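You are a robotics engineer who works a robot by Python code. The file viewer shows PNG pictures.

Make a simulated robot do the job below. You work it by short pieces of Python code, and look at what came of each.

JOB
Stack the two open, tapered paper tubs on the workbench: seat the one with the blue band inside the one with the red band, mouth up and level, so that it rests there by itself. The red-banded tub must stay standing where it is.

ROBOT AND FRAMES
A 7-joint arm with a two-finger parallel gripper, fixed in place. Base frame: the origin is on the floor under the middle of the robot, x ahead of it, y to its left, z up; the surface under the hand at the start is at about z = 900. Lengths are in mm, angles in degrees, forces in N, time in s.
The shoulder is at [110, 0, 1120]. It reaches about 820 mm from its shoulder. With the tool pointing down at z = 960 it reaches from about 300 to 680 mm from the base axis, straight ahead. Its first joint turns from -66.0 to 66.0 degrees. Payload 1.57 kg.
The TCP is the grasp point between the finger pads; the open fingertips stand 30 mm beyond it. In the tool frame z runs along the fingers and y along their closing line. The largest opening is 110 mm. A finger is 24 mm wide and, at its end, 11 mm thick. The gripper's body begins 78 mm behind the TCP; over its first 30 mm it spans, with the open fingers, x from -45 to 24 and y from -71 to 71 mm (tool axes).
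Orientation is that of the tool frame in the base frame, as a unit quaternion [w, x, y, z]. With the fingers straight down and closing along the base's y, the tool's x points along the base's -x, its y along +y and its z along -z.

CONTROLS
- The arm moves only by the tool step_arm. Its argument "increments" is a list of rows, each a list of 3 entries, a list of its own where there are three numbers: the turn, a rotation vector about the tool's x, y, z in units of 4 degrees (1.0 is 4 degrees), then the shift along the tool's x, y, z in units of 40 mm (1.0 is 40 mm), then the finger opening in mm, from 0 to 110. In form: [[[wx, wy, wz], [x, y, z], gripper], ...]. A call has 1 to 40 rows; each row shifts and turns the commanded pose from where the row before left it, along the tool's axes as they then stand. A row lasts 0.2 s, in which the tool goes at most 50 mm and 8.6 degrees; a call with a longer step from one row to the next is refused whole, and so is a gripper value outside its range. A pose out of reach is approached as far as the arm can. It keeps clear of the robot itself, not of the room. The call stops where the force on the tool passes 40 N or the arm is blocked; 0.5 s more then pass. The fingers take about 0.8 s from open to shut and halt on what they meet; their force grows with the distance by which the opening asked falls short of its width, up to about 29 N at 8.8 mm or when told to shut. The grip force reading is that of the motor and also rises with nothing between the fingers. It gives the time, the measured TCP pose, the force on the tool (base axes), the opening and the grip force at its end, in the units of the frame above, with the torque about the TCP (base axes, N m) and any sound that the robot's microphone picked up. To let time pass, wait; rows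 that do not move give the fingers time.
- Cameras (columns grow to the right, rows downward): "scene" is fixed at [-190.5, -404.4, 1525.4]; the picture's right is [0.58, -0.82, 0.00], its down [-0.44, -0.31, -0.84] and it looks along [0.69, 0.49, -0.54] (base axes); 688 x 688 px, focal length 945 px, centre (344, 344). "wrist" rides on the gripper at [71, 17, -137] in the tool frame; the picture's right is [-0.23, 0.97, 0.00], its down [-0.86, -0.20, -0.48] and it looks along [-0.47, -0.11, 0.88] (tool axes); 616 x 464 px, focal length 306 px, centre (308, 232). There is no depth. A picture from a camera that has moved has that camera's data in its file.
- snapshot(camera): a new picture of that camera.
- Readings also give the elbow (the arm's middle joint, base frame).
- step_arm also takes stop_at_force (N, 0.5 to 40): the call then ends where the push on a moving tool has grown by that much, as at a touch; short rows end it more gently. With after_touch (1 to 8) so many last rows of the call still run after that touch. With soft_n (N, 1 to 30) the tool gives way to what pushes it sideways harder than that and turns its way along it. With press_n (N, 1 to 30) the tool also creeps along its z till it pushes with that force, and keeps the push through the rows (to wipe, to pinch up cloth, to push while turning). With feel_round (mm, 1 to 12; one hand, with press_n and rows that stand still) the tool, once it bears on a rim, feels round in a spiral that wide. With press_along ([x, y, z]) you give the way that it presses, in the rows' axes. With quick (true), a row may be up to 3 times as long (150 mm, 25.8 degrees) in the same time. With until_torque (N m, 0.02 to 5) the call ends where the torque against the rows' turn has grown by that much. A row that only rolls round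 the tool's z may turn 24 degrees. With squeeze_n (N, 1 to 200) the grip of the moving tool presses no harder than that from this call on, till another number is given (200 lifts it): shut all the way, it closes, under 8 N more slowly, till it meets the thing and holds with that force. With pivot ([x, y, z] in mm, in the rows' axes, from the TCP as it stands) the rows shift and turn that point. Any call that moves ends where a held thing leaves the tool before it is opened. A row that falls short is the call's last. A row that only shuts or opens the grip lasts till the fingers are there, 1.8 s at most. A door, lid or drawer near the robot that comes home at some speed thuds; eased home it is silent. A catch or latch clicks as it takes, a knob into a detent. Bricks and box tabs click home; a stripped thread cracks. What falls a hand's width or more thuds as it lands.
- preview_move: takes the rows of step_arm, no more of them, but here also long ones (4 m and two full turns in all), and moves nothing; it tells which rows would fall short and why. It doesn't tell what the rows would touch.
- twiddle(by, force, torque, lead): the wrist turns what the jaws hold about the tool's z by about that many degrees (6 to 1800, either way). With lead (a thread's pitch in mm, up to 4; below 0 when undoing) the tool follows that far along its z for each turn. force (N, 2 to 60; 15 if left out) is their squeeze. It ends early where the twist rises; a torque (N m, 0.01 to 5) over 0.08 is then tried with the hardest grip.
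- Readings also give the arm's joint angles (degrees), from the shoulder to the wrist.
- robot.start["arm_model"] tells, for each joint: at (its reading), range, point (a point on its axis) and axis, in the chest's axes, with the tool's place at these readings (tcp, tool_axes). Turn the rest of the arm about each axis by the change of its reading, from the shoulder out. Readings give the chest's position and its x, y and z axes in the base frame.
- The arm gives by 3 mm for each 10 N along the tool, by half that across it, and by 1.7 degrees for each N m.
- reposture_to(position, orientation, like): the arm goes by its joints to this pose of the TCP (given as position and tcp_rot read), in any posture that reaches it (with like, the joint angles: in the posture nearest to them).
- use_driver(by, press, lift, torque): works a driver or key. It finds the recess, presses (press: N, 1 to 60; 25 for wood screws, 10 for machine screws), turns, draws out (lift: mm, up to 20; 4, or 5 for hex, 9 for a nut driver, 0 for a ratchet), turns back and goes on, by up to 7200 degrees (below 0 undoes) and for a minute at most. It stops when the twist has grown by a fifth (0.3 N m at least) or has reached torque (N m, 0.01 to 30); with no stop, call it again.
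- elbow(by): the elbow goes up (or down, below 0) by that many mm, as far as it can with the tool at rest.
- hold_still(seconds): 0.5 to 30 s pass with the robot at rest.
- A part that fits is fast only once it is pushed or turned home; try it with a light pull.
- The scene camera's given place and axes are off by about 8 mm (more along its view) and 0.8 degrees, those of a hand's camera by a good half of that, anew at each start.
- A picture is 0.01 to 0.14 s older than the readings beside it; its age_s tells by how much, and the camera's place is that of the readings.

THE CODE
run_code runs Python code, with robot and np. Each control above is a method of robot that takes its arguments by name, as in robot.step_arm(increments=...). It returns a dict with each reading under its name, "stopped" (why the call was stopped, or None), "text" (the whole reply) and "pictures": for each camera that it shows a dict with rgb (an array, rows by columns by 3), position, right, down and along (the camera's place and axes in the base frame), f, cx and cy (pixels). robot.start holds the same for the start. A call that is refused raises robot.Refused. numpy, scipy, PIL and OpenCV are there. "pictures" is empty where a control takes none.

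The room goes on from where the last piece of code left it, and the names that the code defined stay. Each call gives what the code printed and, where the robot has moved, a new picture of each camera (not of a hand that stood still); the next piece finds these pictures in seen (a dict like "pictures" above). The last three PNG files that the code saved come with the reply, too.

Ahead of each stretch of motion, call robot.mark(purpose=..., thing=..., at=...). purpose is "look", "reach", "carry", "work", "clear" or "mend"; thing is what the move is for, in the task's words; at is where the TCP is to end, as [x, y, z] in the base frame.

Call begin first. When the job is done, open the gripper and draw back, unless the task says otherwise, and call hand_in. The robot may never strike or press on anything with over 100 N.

Request:
begin()

```text
The code runs in /workdir/runs/start0.
clock: 0.0
position: [360.6, -22.6, 1328.2]
tcp_rot: [0.0, 0.001, 1.0, 0.0]
ft_force: [0.9, -0.6, 0.1]
ft_torque: [0.03, -0.02, -0.01]
gripper_width: 110.1
finger_force: 0.1
joint angles: [-4.7, 0.0, 0.7, 69.9, 0.0, 110.0, 5.4]
elbow: [135.2, 3.5, 1457.6]
chest position: [109.9, -0.0, 1120.6]
chest axes: [[1.0, 0.0, 0.0], [0.0, 1.0, 0.0], [0.0, 0.0, 1.0]]
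at 0 s; pictures: scene, wrist
```

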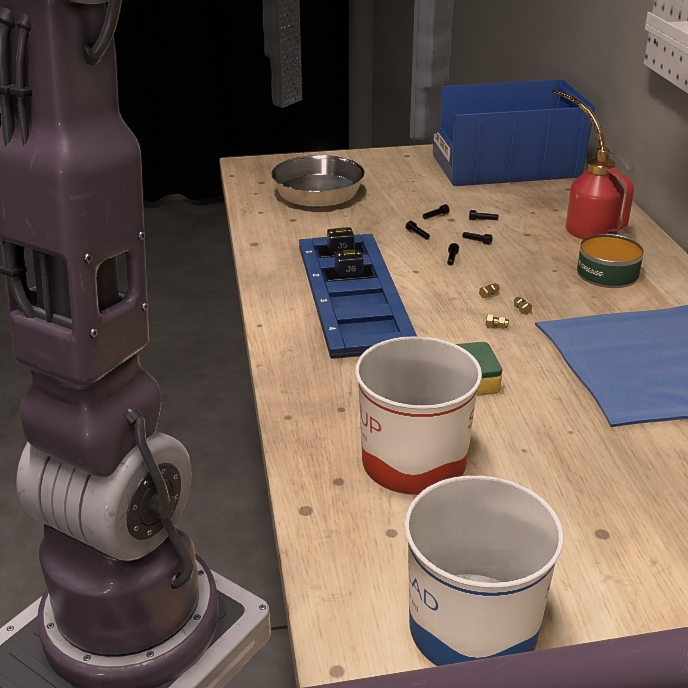

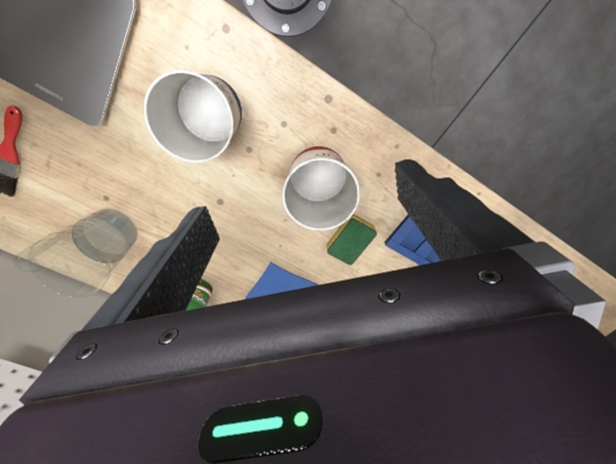

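```python
from PIL import Image
import cv2
S=robot.start
print(S.keys())
for k,v in S['pictures'].items():
    print(k,{a:b for a,b in v.items() if a!='rgb'})
print(S['arm_model'])
sc=S['pictures']['scene']; wr=S['pictures']['wrist']
Image.fromarray(sc['rgb']).crop((330,310,610,688)).resize((1120,1512),Image.LANCZOS).save('a.png')
Image.fromarray(wr['rgb']).crop((120,40,400,260)).resize((1400,1100),Image.LANCZOS).save('b.png')
```

```text
dict_keys(['stopped', 'text', 'clock', 'position', 'tcp_rot', 'ft_force', 'ft_torque', 'gripper_width', 'finger_force', 'joint angles', 'elbow', 'chest position', 'chest axes', 'pictures', 'arm_model'])
scene {'position': array([-190.5, -404.4, 1525.4]), 'right': array([ 0.5778, -0.8162,  0.    ]), 'down': array([-0.441 , -0.3121, -0.8415]), 'along': array([ 0.6868,  0.4862, -0.5403]), 'f': 945.1, 'cx': 344.0, 'cy': 344.0, 'age_s': 0.134}
wrist {'position': array([ 289.3,   -5.6, 1464.8]), 'right': array([ 0.2271,  0.9738, -0.001 ]), 'down': array([ 0.855 , -0.1989,  0.4789]), 'along': array([ 0.4661, -0.1095, -0.8779]), 'f': 306.2, 'cx': 308.0, 'cy': 232.0, 'age_s': 0.119}
{'at': [-4.72, 0.04, 0.73, 69.93, -0.01, 110.04, 5.45], 'range': [[-64.0, 64.0], [-84.0, 118.0], [-147.0, 147.0], [2.0, 147.0], [-164.0, 164.0], [-115.0, 115.0], [-172.0, 172.0]], 'point': [[0.0, 0.0, -114.0], [0.0, 0.0, 0.0], [0.1, 0.0, 100.9], [27.0, 2.6, 336.4], [90.8, 8.6, 388.4], [250.1, -22.8, 445.1], [250.1, -22.8, 381.1]], 'axis': [[0.0, 0.0, -1.0], [-0.0822, 0.9966, 0.0], [0.0007, 0.0001, 1.0], [-0.0949, 0.9955, 0.0], [0.9353, 0.0891, 0.3426], [-0.0948, 0.9955, -0.0001], [0.0, -0.0001, -1.0]], 'slides': [False, False, False, False, False, False, False], 'tcp': [250.1, -22.8, 208.1], 'tool_axes': [[-1.0, 0.0001, 0.0], [0.0001, 1.0, -0.0001], [0.0, -0.0001, -1.0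]]}
at 0 s; pictures: a.png, b.png
```

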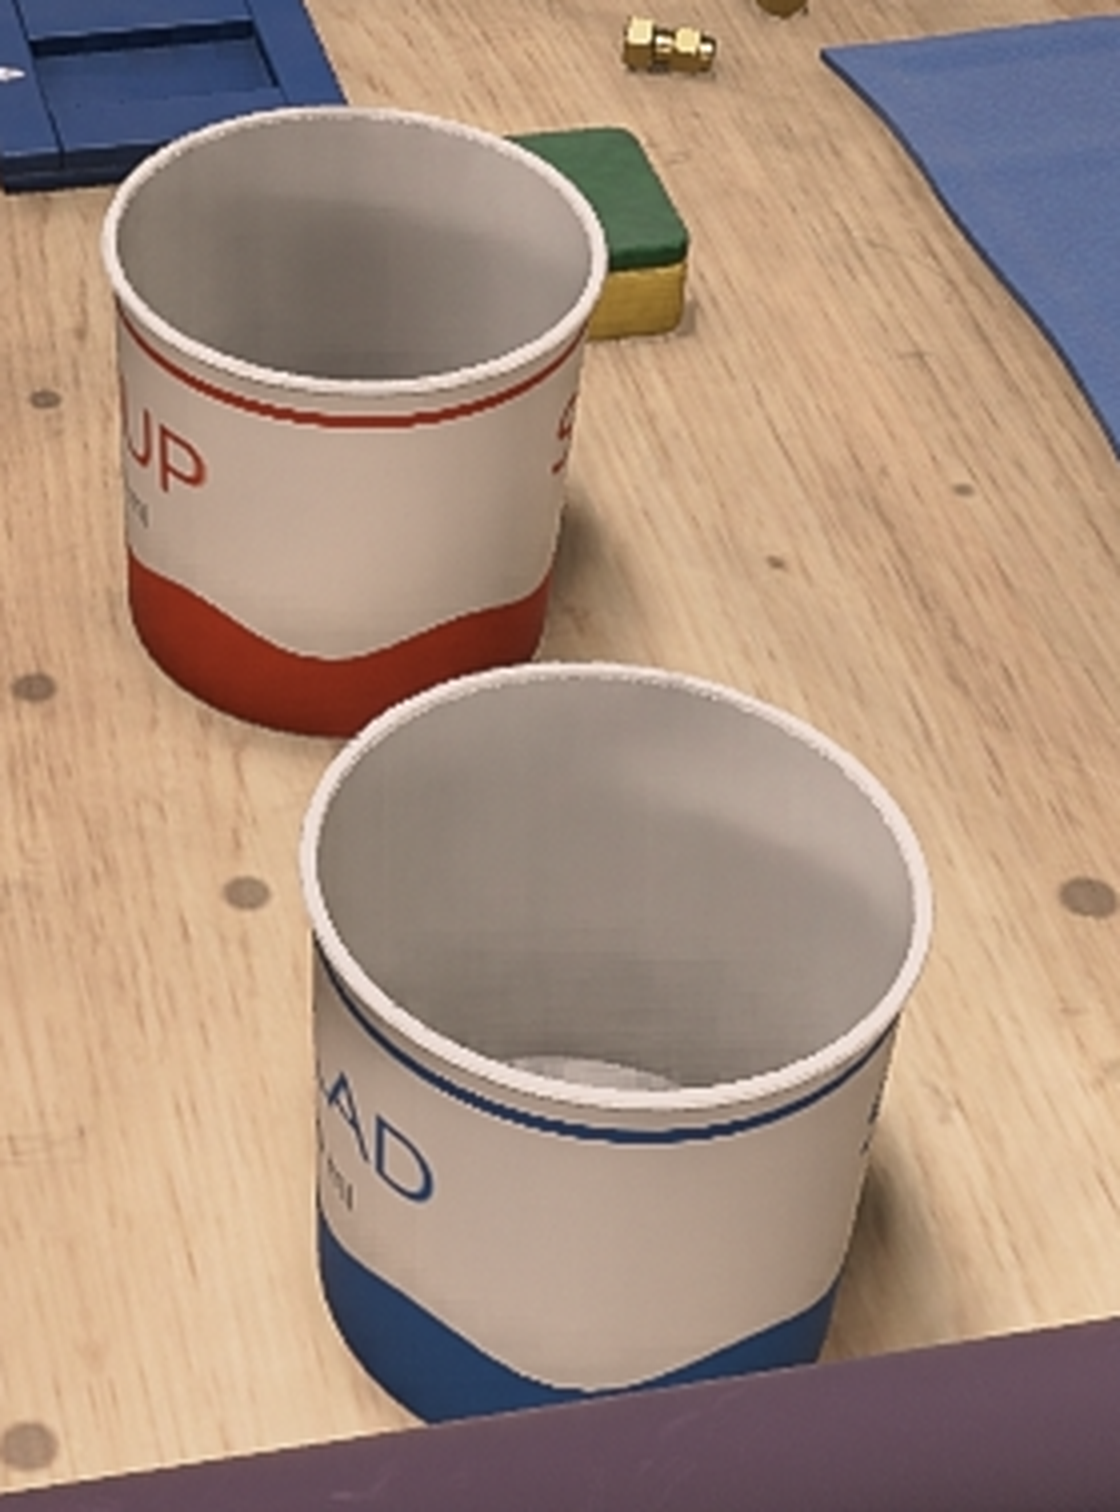

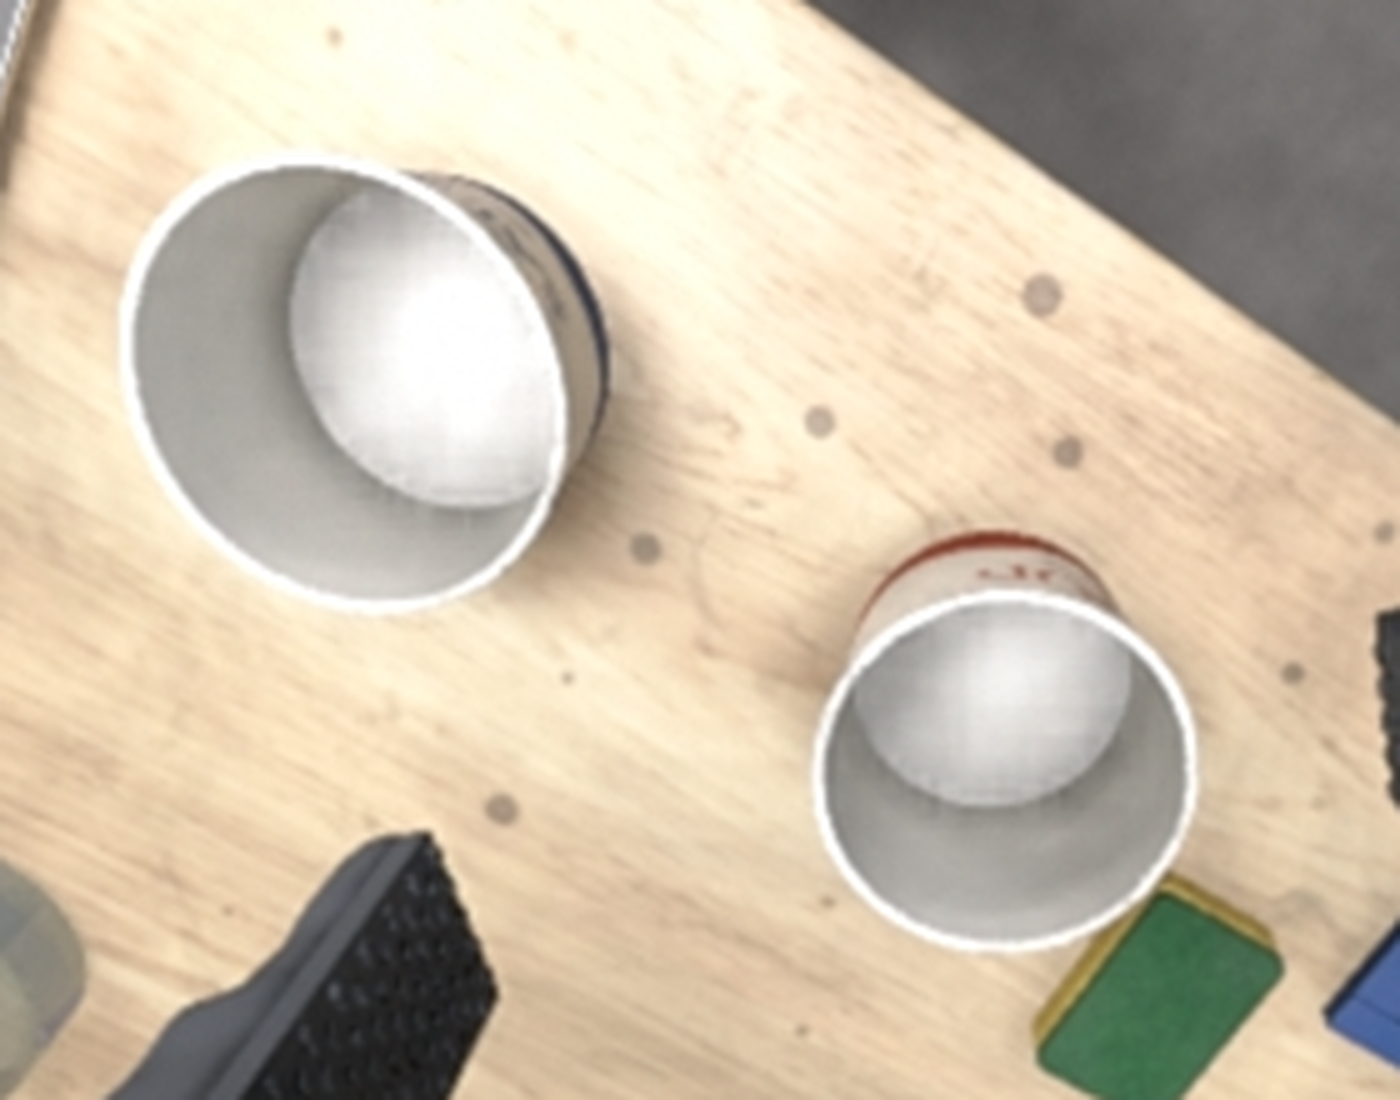

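```python
from scipy.optimize import least_squares
from scipy.ndimage import map_coordinates, gaussian_filter
from scipy.spatial.transform import Rotation as Rot
def proj(c,P):
    d=np.atleast_2d(P)-c['position']
    z=d@c['along']
    return np.stack([c['cx']+c['f']*(d@c['right'])/z, c['cy']+c['f']*(d@c['down'])/z],-1)
def ray(c,uv):
    uv=np.atleast_2d(uv).astype(float)
    d=c['along']+np.outer((uv[:,0]-c['cx'])/c['f'],c['right'])+np.outer((uv[:,1]-c['cy'])/c['f'],c['down'])
    return d/np.linalg.norm(d,axis=1)[:,None]
def back(c,uv,z):
    d=ray(c,uv); t=(z-c['position'][2])/d[:,2]
    return c['position']+d*t[:,None]
def tri(c1,u1,c2,u2):
    d1=ray(c1,u1)[0]; d2=ray(c2,u2)[0]
    t=np.linalg.lstsq(np.stack([d1,-d2],1),c2['position']-c1['position'],rcond=None)[0]
    a=c1['position']+d1*t[0]; b=c2['position']+d2*t[1]
    return (a+b)/2, a-b
def ridge(c,pts,w=3,n=90,mask=None):
    # pts rough ellipse points (continuous coords, pixel centre = i+0.5)
    e=cv2.fitEllipse(np.array(pts,np.float32))
    g=c['rgb'].astype(float).min(2)
    for it in range(2):
        (x0,y0),(A,B),an=e; an=np.radians(an)
        out=[]
        for t in np.linspace(0,2*np.pi,n,endpoint=False):
            R=np.array([[np.cos(an),-np.sin(an)],[np.sin(an),np.cos(an)]])
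            p=R@[A/2*np.cos(t),B/2*np.sin(t)]+[x0,y0]
            nn=R@[np.cos(t)/A,np.sin(t)/B]; nn/=np.linalg.norm(nn)
            s=np.linspace(-w,w,61)
            q=p+np.outer(s,nn)
            v=map_coordinates(g,[q[:,1]-.5,q[:,0]-.5],order=1)
            th=v.max()-0.35*(v.max()-max(v[:8].min(),v[-8:].min()))
            ww=np.clip(v-th,0,None)+1e-9
            out.append(p+nn*(s*ww).sum()/ww.sum())
        out=np.array(out)
        if mask is not None: out=out[mask(out)]
        e=cv2.fitEllipse(out.astype(np.float32))
    return out
f1=lambda L:[(330+x/4,310+y/4) for x,y in L]
f2=lambda L:[(120+x/5,40+y/5) for x,y in L]
rs=ridge(sc,f1([(108,245),(180,143),(330,110),(500,145),(600,260),(530,352),(370,387),(200,348)]))
bs=ridge(sc,f1([(308,860),(380,725),(570,668),(800,735),(925,905),(850,1050),(660,1100),(430,1035)]),w=4)
rw=ridge(wr,f2([(818,775),(880,640),(1010,595),(1140,645),(1192,770),(1130,905),(1000,947),(870,895)]))
bw=ridge(wr,f2([(125,350),(180,210),(310,160),(480,235),(562,420),(510,555),(375,607),(200,520)]))
def circ(P):
    A=np.c_[2*P[:,:2],np.ones(len(P))]; s=np.linalg.lstsq(A,(P[:,:2]**2).sum(1),rcond=None)[0]
    r=np.sqrt(s[2]+s[0]**2+s[1]**2)
    return s[0],s[1],r,np.std(np.linalg.norm(P[:,:2]-s[:2],axis=1))
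np.set_printoptions(precision=2,suppress=True)
for z in (980,990,1000,1010,1020):
    print(z,'red',np.array(circ(back(sc,rs,z))),np.array(circ(back(wr,rw,z))),'blue',np.array(circ(back(sc,bs,z))),np.array(circ(back(wr,bw,z))))
# knots
ks=[(305.5,511),f1([(33,688)])[0],f1([(246,892)])[0],f1([(1088,897)])[0],f1([(45,399)])[0],f1([(963,490)])[0],f1([(777,563)])[0]]
for k in ks: print(k,back(sc,k,900), (proj(wr,back(sc,k,900))-[120,40])*5)
```

```text
980 red [506.18  -4.29  62.66   0.26] [484.69 -29.07  63.6    0.22] blue [ 341.84 -167.49   62.63    0.21] [ 318.67 -196.8    63.84    0.23]
990 red [493.4  -11.62  61.52   0.26] [480.66 -28.58  62.28   0.22] blue [ 332.08 -171.84   61.48    0.21] [ 318.06 -192.86   62.52    0.22]
1000 red [480.63 -18.96  60.37   0.25] [476.63 -28.1   60.97   0.21] blue [ 322.32 -176.18   60.33    0.21] [ 317.46 -188.91   61.21    0.22]
1010 red [467.86 -26.3   59.22   0.25] [472.6  -27.61  59.66   0.21] blue [ 312.56 -180.52   59.19    0.2 ] [ 316.85 -184.97   59.89    0.21]
1020 red [455.08 -33.63  58.07   0.24] [468.57 -27.13  58.35   0.2 ] blue [ 302.8  -184.87   58.04    0.2 ] [ 316.25 -181.02   58.57    0.21]
(305.5, 511) [[340.81  17.05 900.  ]] [[1041.55  276.58]]
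(338.25, 482.0) [[393.14  15.81 900.  ]] [[1067.14  434.62]]
(391.5, 533.0) [[363.47 -66.57 900.  ]] [[820.38 404.3 ]]
(602.0, 534.25) [[ 475.49 -227.66  900.  ]] [[502.62 790.69]]
(341.25, 409.75) [[492.96  83.17 900.  ]] [[1291.12  659.6 ]]
(570.75, 432.5) [[ 601.61 -140.59  900.  ]] [[ 800.09 1014.58]]
(524.25, 450.75) [[ 544.99 -113.74  900.  ]] [[826.   885.85]]
at 0 s; pictures: none, as the robot has not moved
```

```python
for z in (900,920,1000,1100):
    P=back(wr,[(103,124),(136,0),(0,78)],z); print(z,P.round(0).tolist(),proj(sc,P).round(0).tolist())
for z in (900,1000,1100,1200,1300):
    P=back(sc,[(305,688),(688,627)],z); print(z,P.round(0).tolist(),proj(wr,P).round(0).tolist())
T=np.array(S['position'])
tips=np.array([T+[dx,dy,-30] for dy in (55,66,-55,-66) for dx in (-12,12)])
print(proj(sc,tips)); print(proj(wr,tips))
Image.fromarray(sc['rgb']).crop((240,0,480,160)).resize((1440,960),Image.LANCZOS).point(lambda v:min(255,int(255*(v/255)**0.6))).save('a.png')
Image.fromarray(wr['rgb']).resize((1848,1392),Image.LANCZOS).save('b.png')
Image.fromarray(sc['rgb']).resize((1376,1376),Image.LANCZOS).save('c.png')
```

```text
900 [[296.0, -379.0, 900.0], [148.0, -236.0, 900.0], [192.0, -505.0, 900.0]] [[703.0, 763.0], [429.0, 814.0], [864.0, 1011.0]]
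920 [[296.0, -366.0, 920.0], [153.0, -228.0, 920.0], [196.0, -488.0, 920.0]] [[691.0, 737.0], [423.0, 785.0], [842.0, 969.0]]
1000 [[295.0, -313.0, 1000.0], [173.0, -195.0, 1000.0], [209.0, -417.0, 1000.0]] [[638.0, 629.0], [403.0, 666.0], [757.0, 805.0]]
1100 [[294.0, -247.0, 1100.0], [198.0, -154.0, 1100.0], [227.0, -328.0, 1100.0]] [[567.0, 485.0], [375.0, 510.0], [650.0, 601.0]]
900 [[181.0, -104.0, 900.0], [413.0, -329.0, 900.0]] [[227.0, 1.0], [159.0, 180.0]]
1000 [[121.0, -152.0, 1000.0], [317.0, -341.0, 1000.0]] [[148.0, -66.0], [94.0, 143.0]]
1100 [[62.0, -200.0, 1100.0], [220.0, -353.0, 1100.0]] [[-5.0, -197.0], [-24.0, 77.0]]
1200 [[3.0, -248.0, 1200.0], [124.0, -365.0, 1200.0]] [[-427.0, -558.0], [-301.0, -78.0]]
1300 [[-57.0, -296.0, 1300.0], [27.0, -377.0, 1300.0]] [[-6964.0, -6146.0], [-1733.0, -879.0]]
[[283.67  98.97]
 [303.21  90.71]
 [272.19  96.25]
 [291.84  88.11]
 [408.89 128.64]
 [426.9  118.99]
 [422.55 131.88]
 [440.36 122.06]]
[[399.35 165.9 ]
 [402.93 204.72]
 [419.46 161.45]
 [421.81 200.81]
 [212.86 207.13]
 [227.03 241.14]
 [195.56 210.96]
 [210.64 244.53]]
at 0 s; pictures: a.png, b.png, c.png
```

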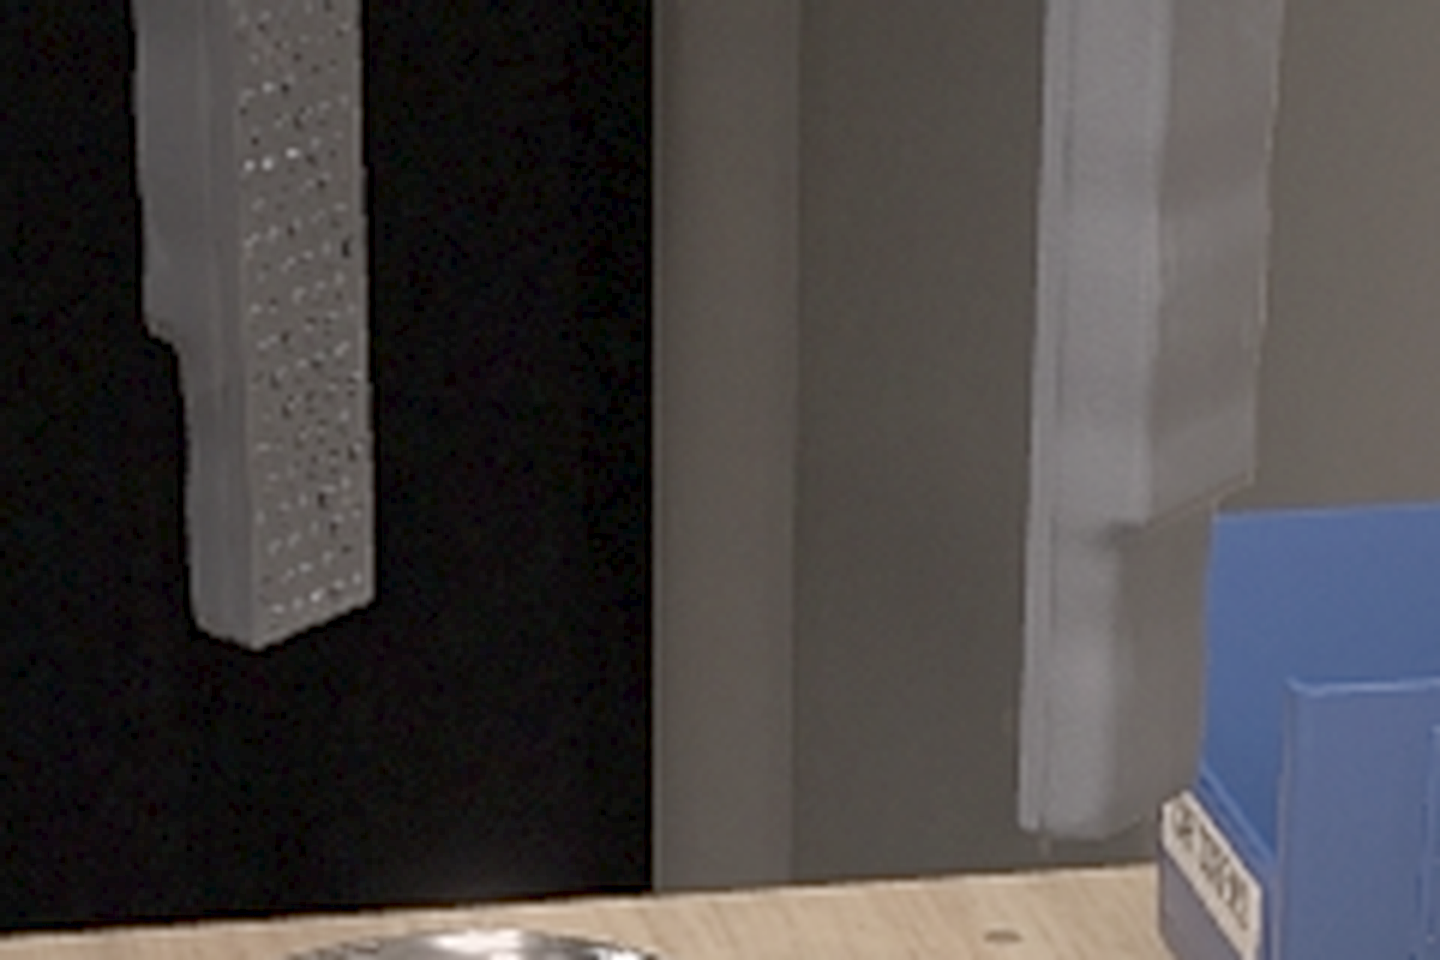

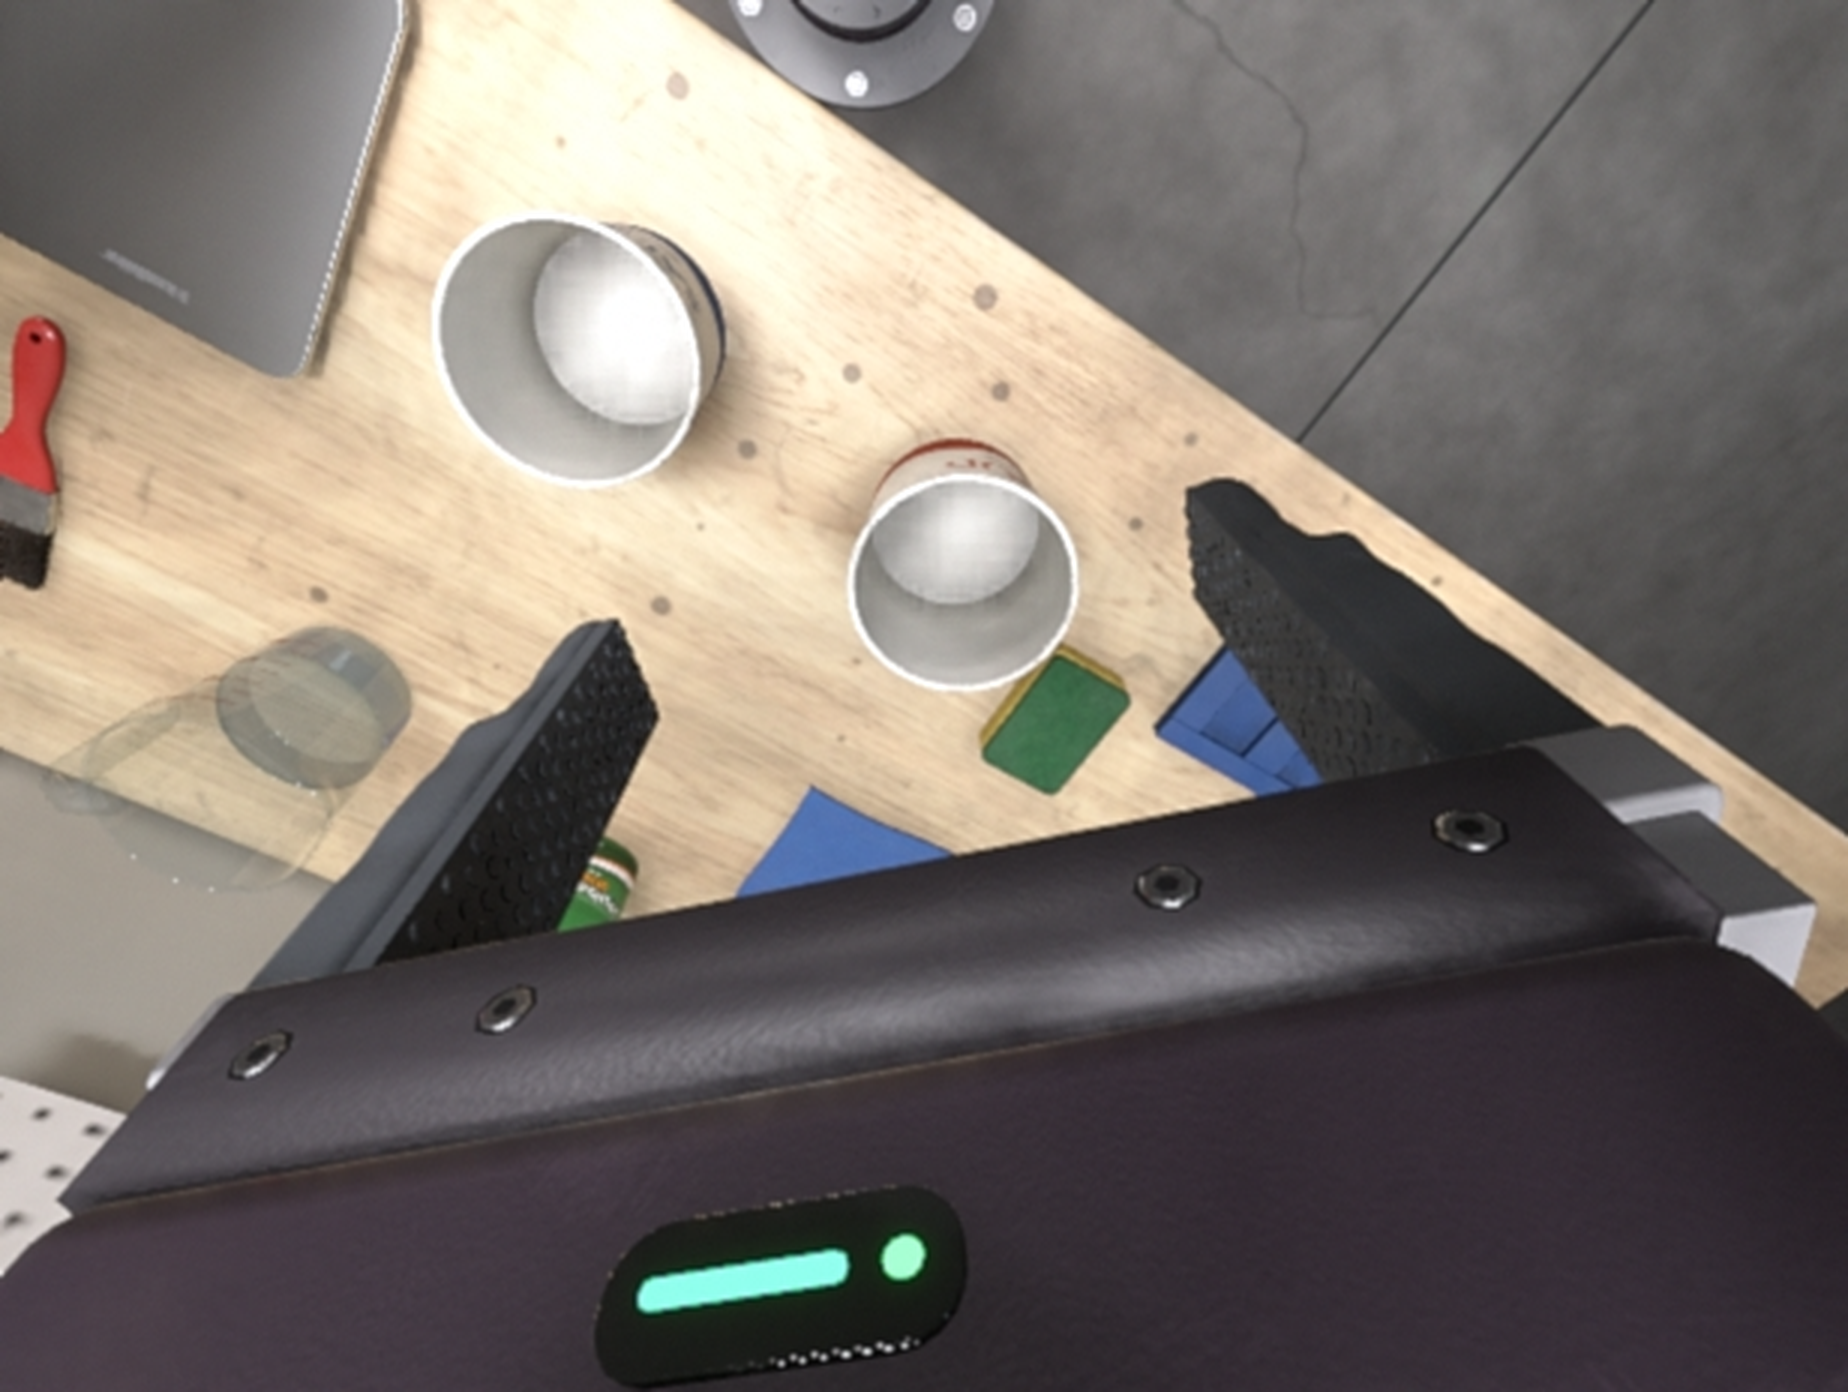

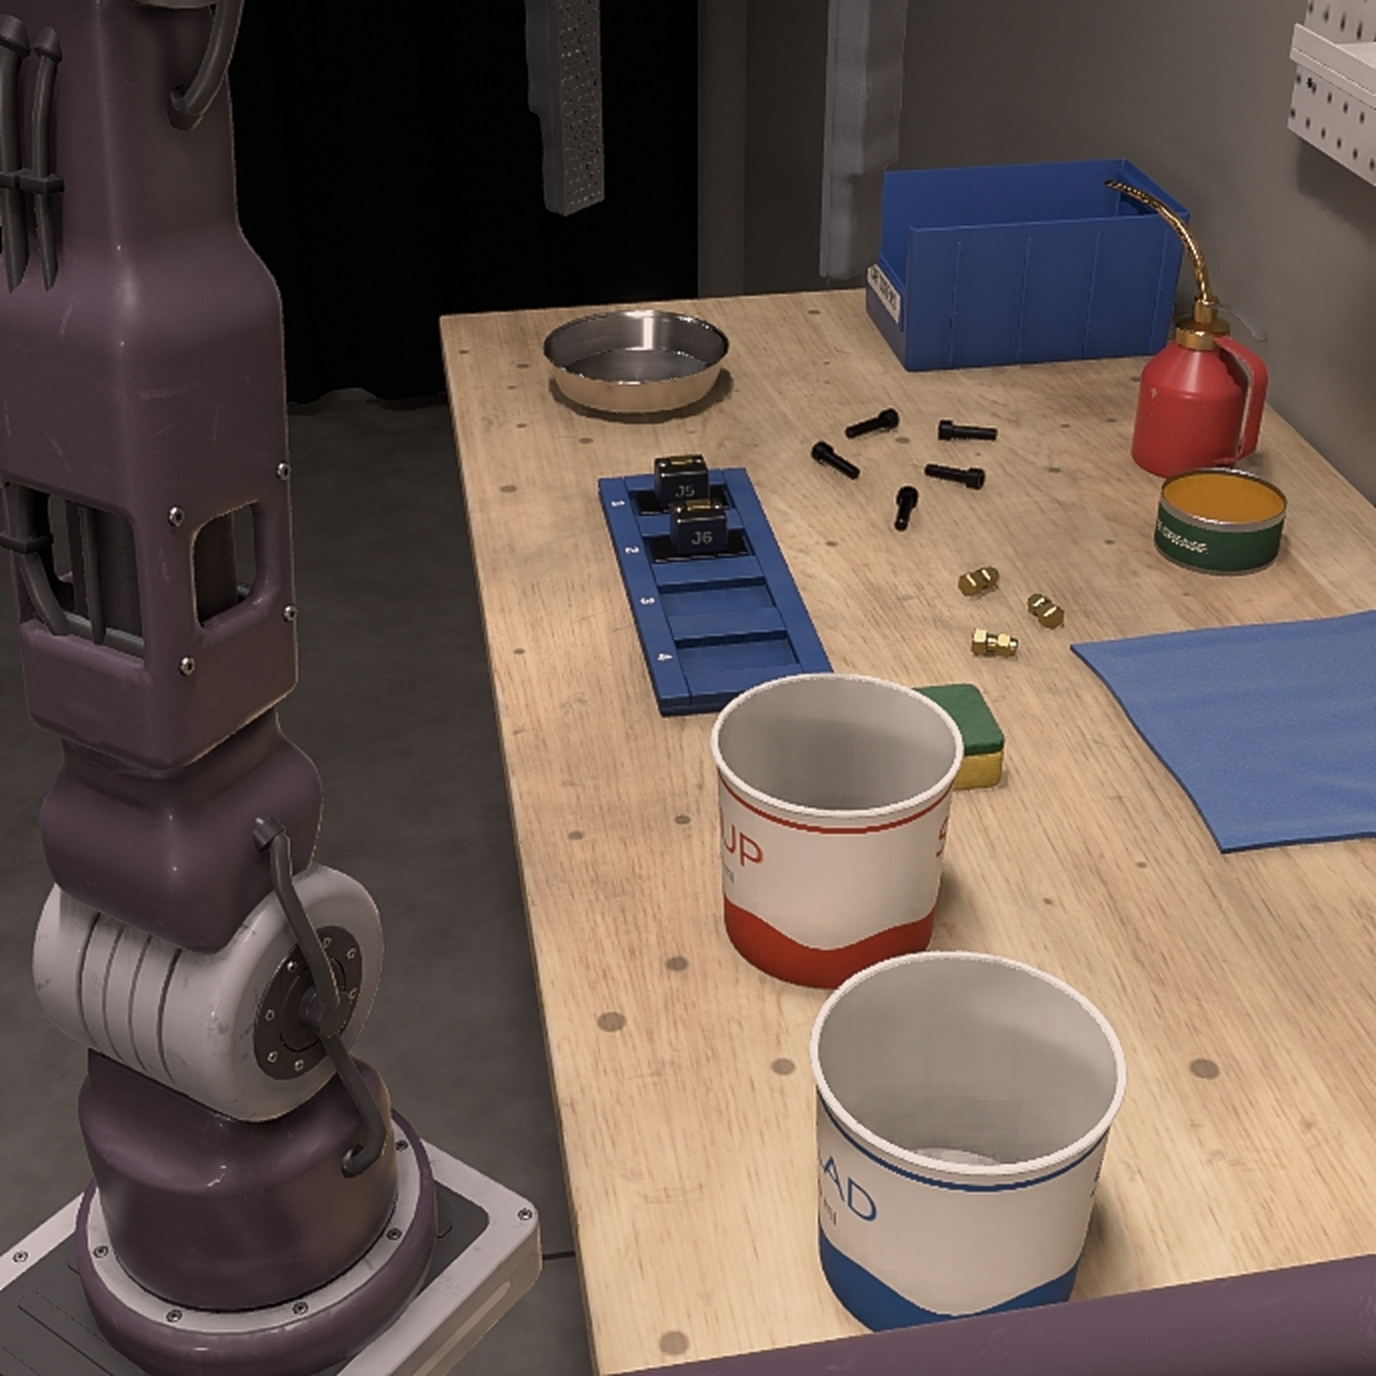

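```python
def Rq(q): return Rot.from_quat([q[1],q[2],q[3],q[0]]).as_matrix()
def adj(c,p):
    M=np.stack([c['right'],c['down'],c['along']],1)
    u,_,vt=np.linalg.svd(M); M=u@vt
    M2=M@Rot.from_rotvec(np.radians(p[3:6])).as_matrix()
    d=dict(c); d['position']=c['position']+M@p[:3]; d['right'],d['down'],d['along']=M2.T
    return d
def blob(c,uv,r=5):
    g=c['rgb'].astype(float)[:,:,0]
    x,y=uv
    for _ in range(3):
        X,Y=np.meshgrid(np.arange(int(x)-r,int(x)+r+1),np.arange(int(y)-r,int(y)+r+1))
        v=g[Y,X]; bg=np.percentile(v,75); w=np.clip((bg-v)-0.4*(bg-v.min()),0,None)
        x=((X+.5)*w).sum()/w.sum(); y=((Y+.5)*w).sum()/w.sum()
    return np.array([x,y])
ks=[(305.5,511),(338.25,482),(391.5,533),(602,534.25),(341.25,409.75),(570.75,432.5),(524.25,450.75),(337,671.5),(288,417.5),(259.5,325.5)]
kw=f2([(1042,295),(1067,452),(819,421),(501,809),(1293,673),(802,1030),(827,902)])+[(678/3,85/3),(1190/3,439/3),(1437/3,580/3)]
KS=np.array([blob(sc,k,r) for k,r in zip(ks,[10,8,8,10,6,4,4,10,6,4])]); KW=np.array([blob(wr,k,r) for k,r in zip(kw,[6,5,5,5,4,3,3,6,4,2])])
print(KS-ks,KW-kw)
tipP=np.array([T+[-12,55,-30],T+[12,55,-30],T+[-12,-55,-30],T+[12,-55,-30]])
tipS=np.array([(282.5,108.3),(302.5,100),(410,138)])
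tipW=np.array([(395.7,163.3),(398.3,198.3),(206.3,206.3),(219.7,239)])
def cres(c,pts,C,r):
    P=back(c,pts,C[2]); dist=np.linalg.norm(P-c['position'],axis=1)
    return (np.linalg.norm(P[:,:2]-C[:2],axis=1)-r)*c['f']/dist
def res0(p):
    s=adj(sc,p[:6]); w=adj(wr,p[6:12]); zt,zr,r=p[12:15]
    Cr=np.r_[p[15:17],zr]; Cb=np.r_[p[17:19],zr]
    o=[p[:6]/[5,5,8,.5,.5,.5],p[6:12]/[3,3,4,.3,.3,.3],[(zt-900)/5]]
    o+=[(proj(w,back(s,KS,zt))-KW).ravel()/.5]
    o+=[(proj(s,tipP[:3])-tipS).ravel()/1.0,(proj(w,tipP)-tipW).ravel()/1.5]
    for c,pts,C in((s,rs,Cr),(s,bs,Cb),(w,rw,Cr),(w,bw,Cb)): o+=[cres(c,pts,C,r)/1.0]
    return np.concatenate(o)
p0=np.r_[np.zeros(12),900,1006,60,473,-27,317,-185]
F=least_squares(res0,p0); p=F.x; print(p,2*F.cost); print(np.sqrt(np.diag(np.linalg.inv(F.jac.T@F.jac))))
print(F.fun[:47])
s=adj(sc,p[:6]); w=adj(wr,p[6:12])
Cr=np.r_[p[15:17],p[13]]; Cb=np.r_[p[17:19],p[13]]
P=back(s,f1([(135,630),(160,672),(200,703),(260,728),(330,738),(540,645)]),p[12]); print('red foot',np.linalg.norm(P[:,:2]-Cr[:2],axis=1))
P=back(s,f1([(328,1310),(365,1372),(425,1420),(820,1355)]),p[12]); print('blue foot',np.linalg.norm(P[:,:2]-Cb[:2],axis=1))
P=back(w,f2([(1000,531),(930,548),(1070,555)]),p[12]); print('red foot w',np.linalg.norm(P[:,:2]-Cr[:2],axis=1))
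for dz in (0,4,8,12):
    P=back(w,f2([(291,320),(310,235),(350,195),(310,410),(380,480),(470,507),(530,497)]),p[12]+dz); print('blue floor',dz,np.linalg.norm(P[:,:2]-Cb[:2],axis=1))
    P=back(s,f1([(510,1065),(570,1056),(630,1063),(680,1085)]),p[12]+dz); print('  scene',np.linalg.norm(P[:,:2]-Cb[:2],axis=1))
```

```text
Traceback (most recent call last):
  File "code4", line 19, in <module>
    KS=np.array([blob(sc,k,r) for k,r in zip(ks,[10,8,8,10,6,4,4,10,6,4])]); KW=np.array([blob(wr,k,r) for k,r in zip(kw,[6,5,5,5,4,3,3,6,4,2])])
                 ~~~~^^^^^^^^
  File "code4", line 14, in blob
    v=g[Y,X]; bg=np.percentile(v,75); w=np.clip((bg-v)-0.4*(bg-v.min()),0,None)
      ~^^^^^
IndexError: index 688 is out of bounds for axis 0 with size 688
at 0 s; pictures: none, as the robot has not moved
```

```python
def blob(c,uv,r=5):
    g=c['rgb'].astype(float)[:,:,0]
    x,y=uv
    X,Y=np.meshgrid(np.arange(int(x)-r,int(x)+r+1),np.arange(int(y)-r,int(y)+r+1))
    X=np.clip(X,0,g.shape[1]-1);Y=np.clip(Y,0,g.shape[0]-1)
    v=g[Y,X]; bg=np.percentile(v,75); w=np.clip((bg-v)-0.4*(bg-v.min()),0,None)
    return np.array([((X+.5)*w).sum()/w.sum(),((Y+.5)*w).sum()/w.sum()])
KS=np.array([blob(sc,k,r) for k,r in zip(ks,[10,8,8,10,6,4,4,8,6,4])]); KW=np.array([blob(wr,k,r) for k,r in zip(kw,[6,5,5,5,4,3,3,6,4,2])])
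print(np.c_[KS-ks,KW-kw])
tipP=np.array([T+[-12,55,-30],T+[12,55,-30],T+[-12,-55,-30],T+[12,-55,-30]])
tipS=np.array([(282.5,108.3),(302.5,100),(410,138)])
tipW=np.array([(395.7,163.3),(398.3,198.3),(206.3,206.3),(219.7,239)])
def cres(c,pts,C,r):
    P=back(c,pts,C[2]); dist=np.linalg.norm(P-c['position'],axis=1)
    return (np.linalg.norm(P[:,:2]-C[:2],axis=1)-r)*c['f']/dist
def res0(p):
    s=adj(sc,p[:6]); w=adj(wr,p[6:12]); zt,zr,r=p[12:15]
    Cr=np.r_[p[15:17],zr]; Cb=np.r_[p[17:19],zr]
    o=[p[:6]/[5,5,8,.5,.5,.5],p[6:12]/[3,3,4,.3,.3,.3],[(zt-900)/5]]
    o+=[(proj(w,back(s,KS,zt))-KW).ravel()/.5]
    o+=[(proj(s,tipP[:3])-tipS).ravel()/1.0,(proj(w,tipP)-tipW).ravel()/1.5]
    for c,pts,C in((s,rs,Cr),(s,bs,Cb),(w,rw,Cr),(w,bw,Cb)): o+=[cres(c,pts,C,r)/1.0]
    return np.concatenate(o)
p0=np.r_[np.zeros(12),900,1006,60,473,-27,317,-185]
F=least_squares(res0,p0); p=F.x; print(p,2*F.cost); print(np.sqrt(np.diag(np.linalg.inv(F.jac.T@F.jac))))
print(F.fun[:47])
s=adj(sc,p[:6]); w=adj(wr,p[6:12])
Cr=np.r_[p[15:17],p[13]]; Cb=np.r_[p[17:19],p[13]]
P=back(s,f1([(135,630),(160,672),(200,703),(260,728),(330,738),(540,645)]),p[12]); print('red foot',np.linalg.norm(P[:,:2]-Cr[:2],axis=1))
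P=back(s,f1([(328,1310),(365,1372),(425,1420),(820,1355)]),p[12]); print('blue foot',np.linalg.norm(P[:,:2]-Cb[:2],axis=1))
P=back(w,f2([(1000,531),(930,548),(1070,555)]),p[12]); print('red foot w',np.linalg.norm(P[:,:2]-Cr[:2],axis=1))
for dz in (0,4,8,12):
    P=back(w,f2([(291,320),(310,235),(350,195),(310,410),(380,480),(470,507),(530,497)]),p[12]+dz); print('blue floor',dz,np.linalg.norm(P[:,:2]-Cb[:2],axis=1))
    P=back(s,f1([(510,1065),(570,1056),(630,1063),(680,1085)]),p[12]+dz); print('  scene',np.linalg.norm(P[:,:2]-Cb[:2],axis=1))
```

```text
[[ 0.38  0.02  0.04  0.24]
 [ 0.32  0.01  0.3   0.08]
 [ 0.02  0.38  0.23  0.19]
 [ 0.24  0.16  0.16  0.25]
 [-0.02  0.17  0.12  0.15]
 [ 0.14 -0.09  0.02  0.15]
 [-0.22  0.03  0.17 -0.03]
 [-0.19  0.12  0.03  0.36]
 [ 0.14  0.31  0.33  0.22]
 [ 0.07  0.32 -0.07  0.46]]
[   1.22   -8.93    5.16   -0.08   -0.09    0.08    1.93    2.01    1.59
    0.19    0.38    0.48  902.5  1015.13   58.94  472.66  -22.24  318.14
 -176.09] 34.86519020008795
[2.35 1.23 3.62 0.08 0.18 0.13 0.7  0.66 1.   0.14 0.16 0.18 2.65 1.89
 0.33 1.33 0.85 1.05 1.05]
[ 0.24 -1.79  0.64 -0.15 -0.18  0.16  0.64  0.67  0.4   0.62  1.26  1.6
  0.5  -0.05 -0.41 -0.12 -0.09  0.05 -0.01  0.16  0.11 -0.19 -0.19  0.13
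  0.4   0.22  0.18  0.23  0.08  0.01 -0.4   0.09 -0.12  0.25 -0.34 -0.04
 -0.64 -1.13  0.52 -1.23 -0.82 -0.21  2.04 -0.01 -0.66  0.95  0.49]
red foot [52.75 53.05 52.87 52.61 51.92 53.69]
blue foot [53.01 52.87 51.97 53.54]
red foot w [52.37 51.63 51.93]
blue floor 0 [54.7  54.9  53.93 57.01 55.12 53.62 53.73]
  scene [56.25 58.79 59.6  57.99]
blue floor 4 [53.25 53.93 53.39 55.37 53.67 52.74 53.34]
  scene [52.59 54.93 55.77 54.34]
blue floor 8 [51.82 52.98 52.87 53.73 52.23 51.88 52.99]
  scene [48.95 51.08 51.93 50.72]
blue floor 12 [50.39 52.05 52.38 52.09 50.8  51.04 52.66]
  scene [45.35 47.23 48.1  47.14]
at 0 s; pictures: none, as the robot has not moved
```

```python
cal=p.copy()
state=S
def pose(st): return np.array(st['position'],float), Rq(st['tcp_rot'])
def rows_from(P0,R0,poses,grips):
    rows=[];P=P0;R=R0
    for (P1,R1),g in zip(poses,grips):
        w=np.degrees(Rot.from_matrix(R.T@R1).as_rotvec())/4
        t=R.T@(P1-P)/40
        rows.append([w.tolist(),t.tolist(),float(g)]); P,R=P1,R1
    return rows
def ease(n):
    t=np.arange(1,n+1)/n
    return t*t*(3-2*t)
def bez(ctrl,u):
    c=[np.array(x,float) for x in ctrl]
    while len(c)>1: c=[a*(1-u)+b*u for a,b in zip(c,c[1:])]
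    return c[0]
def path(P0,R0,P1,R1,n,via=()):
    ctrl=[P0,*via,P1]; uu=np.linspace(0,1,400); pts=np.array([bez(ctrl,u) for u in uu])
    L=np.r_[0,np.cumsum(np.linalg.norm(np.diff(pts,axis=0),axis=1))]+uu*1e-6
    rv=Rot.from_matrix(R0.T@R1).as_rotvec()
    return [(bez(ctrl,np.interp(e*L[-1],L,uu)),R0@Rot.from_rotvec(rv*e).as_matrix()) for e in ease(n)]
Rdown=np.diag([-1.,1,-1])
Rg=Rot.from_euler('x',3.2,degrees=True).as_matrix()@Rdown
print(Rg[:,2])
rimP=Cb+[0,-58.7,0]
hover=rimP-Rg[:,2]*(30+40)
P0,R0=pose(state)
n=14
rows=rows_from(P0,R0,path(P0,R0,hover,Rg,n,via=[hover-Rg[:,2]*110]),110+(36-110)*ease(n))
print(hover,robot.preview_move(increments=rows)['text'])
robot.mark(purpose='reach',thing='blue-banded tub',at=hover.round(1).tolist())
state=robot.step_arm(increments=rows); print(state['text'])
```

```text
[ 0.    0.06 -1.  ]
[ 318.14 -238.7  1085.03] every row is in reach
clock: 3.2
position: [318.0, -238.4, 1085.0]
tcp_rot: [-0.001, 0.002, 1.0, 0.027]
ft_force: [0.2, 0.5, -0.3]
ft_torque: [0.01, 0.01, 0.02]
gripper_width: 37.1
finger_force: 0.1
joint angles: [24.1, 16.3, -23.0, 108.8, 9.8, 58.9, -51.5]
elbow: [215.2, -58.9, 1435.2]
joints allow a turn about the tool's z of: [280.0, -130.0]
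chest position: [109.9, -0.0, 1120.6]
chest axes: [[1.0, 0.0, 0.0], [0.0, 1.0, 0.0], [0.0, 0.0, 1.0]]
at 3 s; pictures: scene, wrist
```

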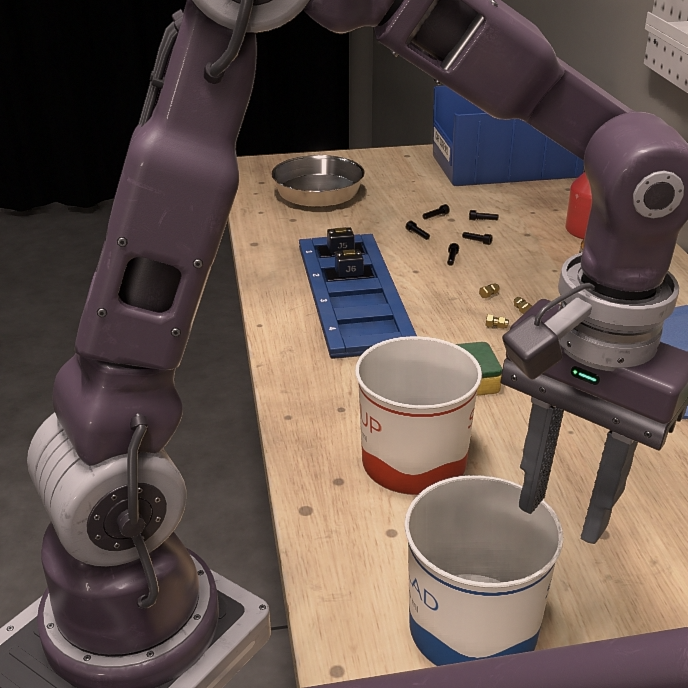

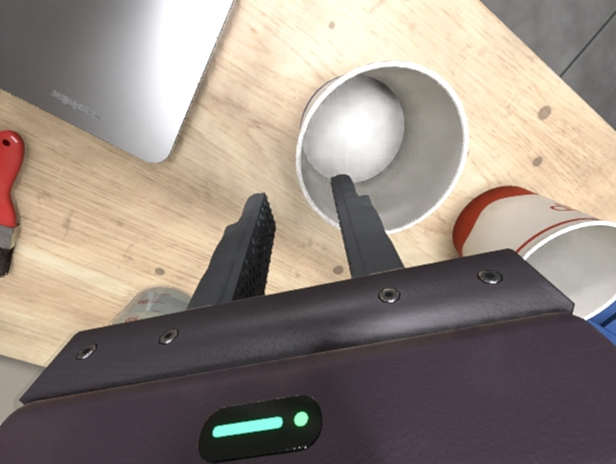

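```python
from PIL import ImageDraw
st1=state; sc1=seen['scene']; wr1=seen['wrist']
def circle(C,r,R=np.eye(3),n=120):
    t=np.linspace(0,2*np.pi,n,endpoint=False)
    return C+(np.c_[r*np.cos(t),r*np.sin(t),0*t])@R.T
def show(c,box,k,name,sets=(),gam=1):
    im=Image.fromarray(c['rgb']).crop(box).resize(((box[2]-box[0])*k,(box[3]-box[1])*k),Image.LANCZOS)
    if gam!=1: im=im.point(lambda v:min(255,int(255*(v/255)**gam)))
    d=ImageDraw.Draw(im)
    for pts,col in sets:
        for x,y in pts:
            x=(x-box[0])*k;y=(y-box[1])*k; d.ellipse((x-1.5,y-1.5,x+1.5,y+1.5),fill=col)
    im.save(name)
def tipsof(st):
    P,R=pose(st); h=st['gripper_width']/2
    return np.array([P+R@[dx,dy,30] for dy in (h,-h,h+11,-h-11) for dx in (12,-12)])
s1=adj(sc1,cal[:6]); w1=adj(wr1,cal[6:12])
KP=back(s,KS,cal[12])
show(w1,(220,10,616,330),4,'a.png',[(proj(w1,circle(Cb,cal[14])),'blue'),(proj(w1,circle(Cr,cal[14])),'red'),(proj(w1,tipsof(st1)),'lime'),(proj(w1,KP),'magenta')])
show(s1,(390,440,650,680),6,'b.png',[(proj(s1,tipsof(st1)),'lime')])
print(proj(w1,KP))
```

```text
[[547.45 112.77]
 [540.29 161.91]
 [466.12 154.04]
 [339.41 271.48]
 [585.68 224.94]
 [414.45 326.79]
 [431.09 292.6 ]
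 [409.74  -9.59]
 [626.82 183.62]
 [715.91 246.35]]
at 3 s; pictures: a.png, b.png
```

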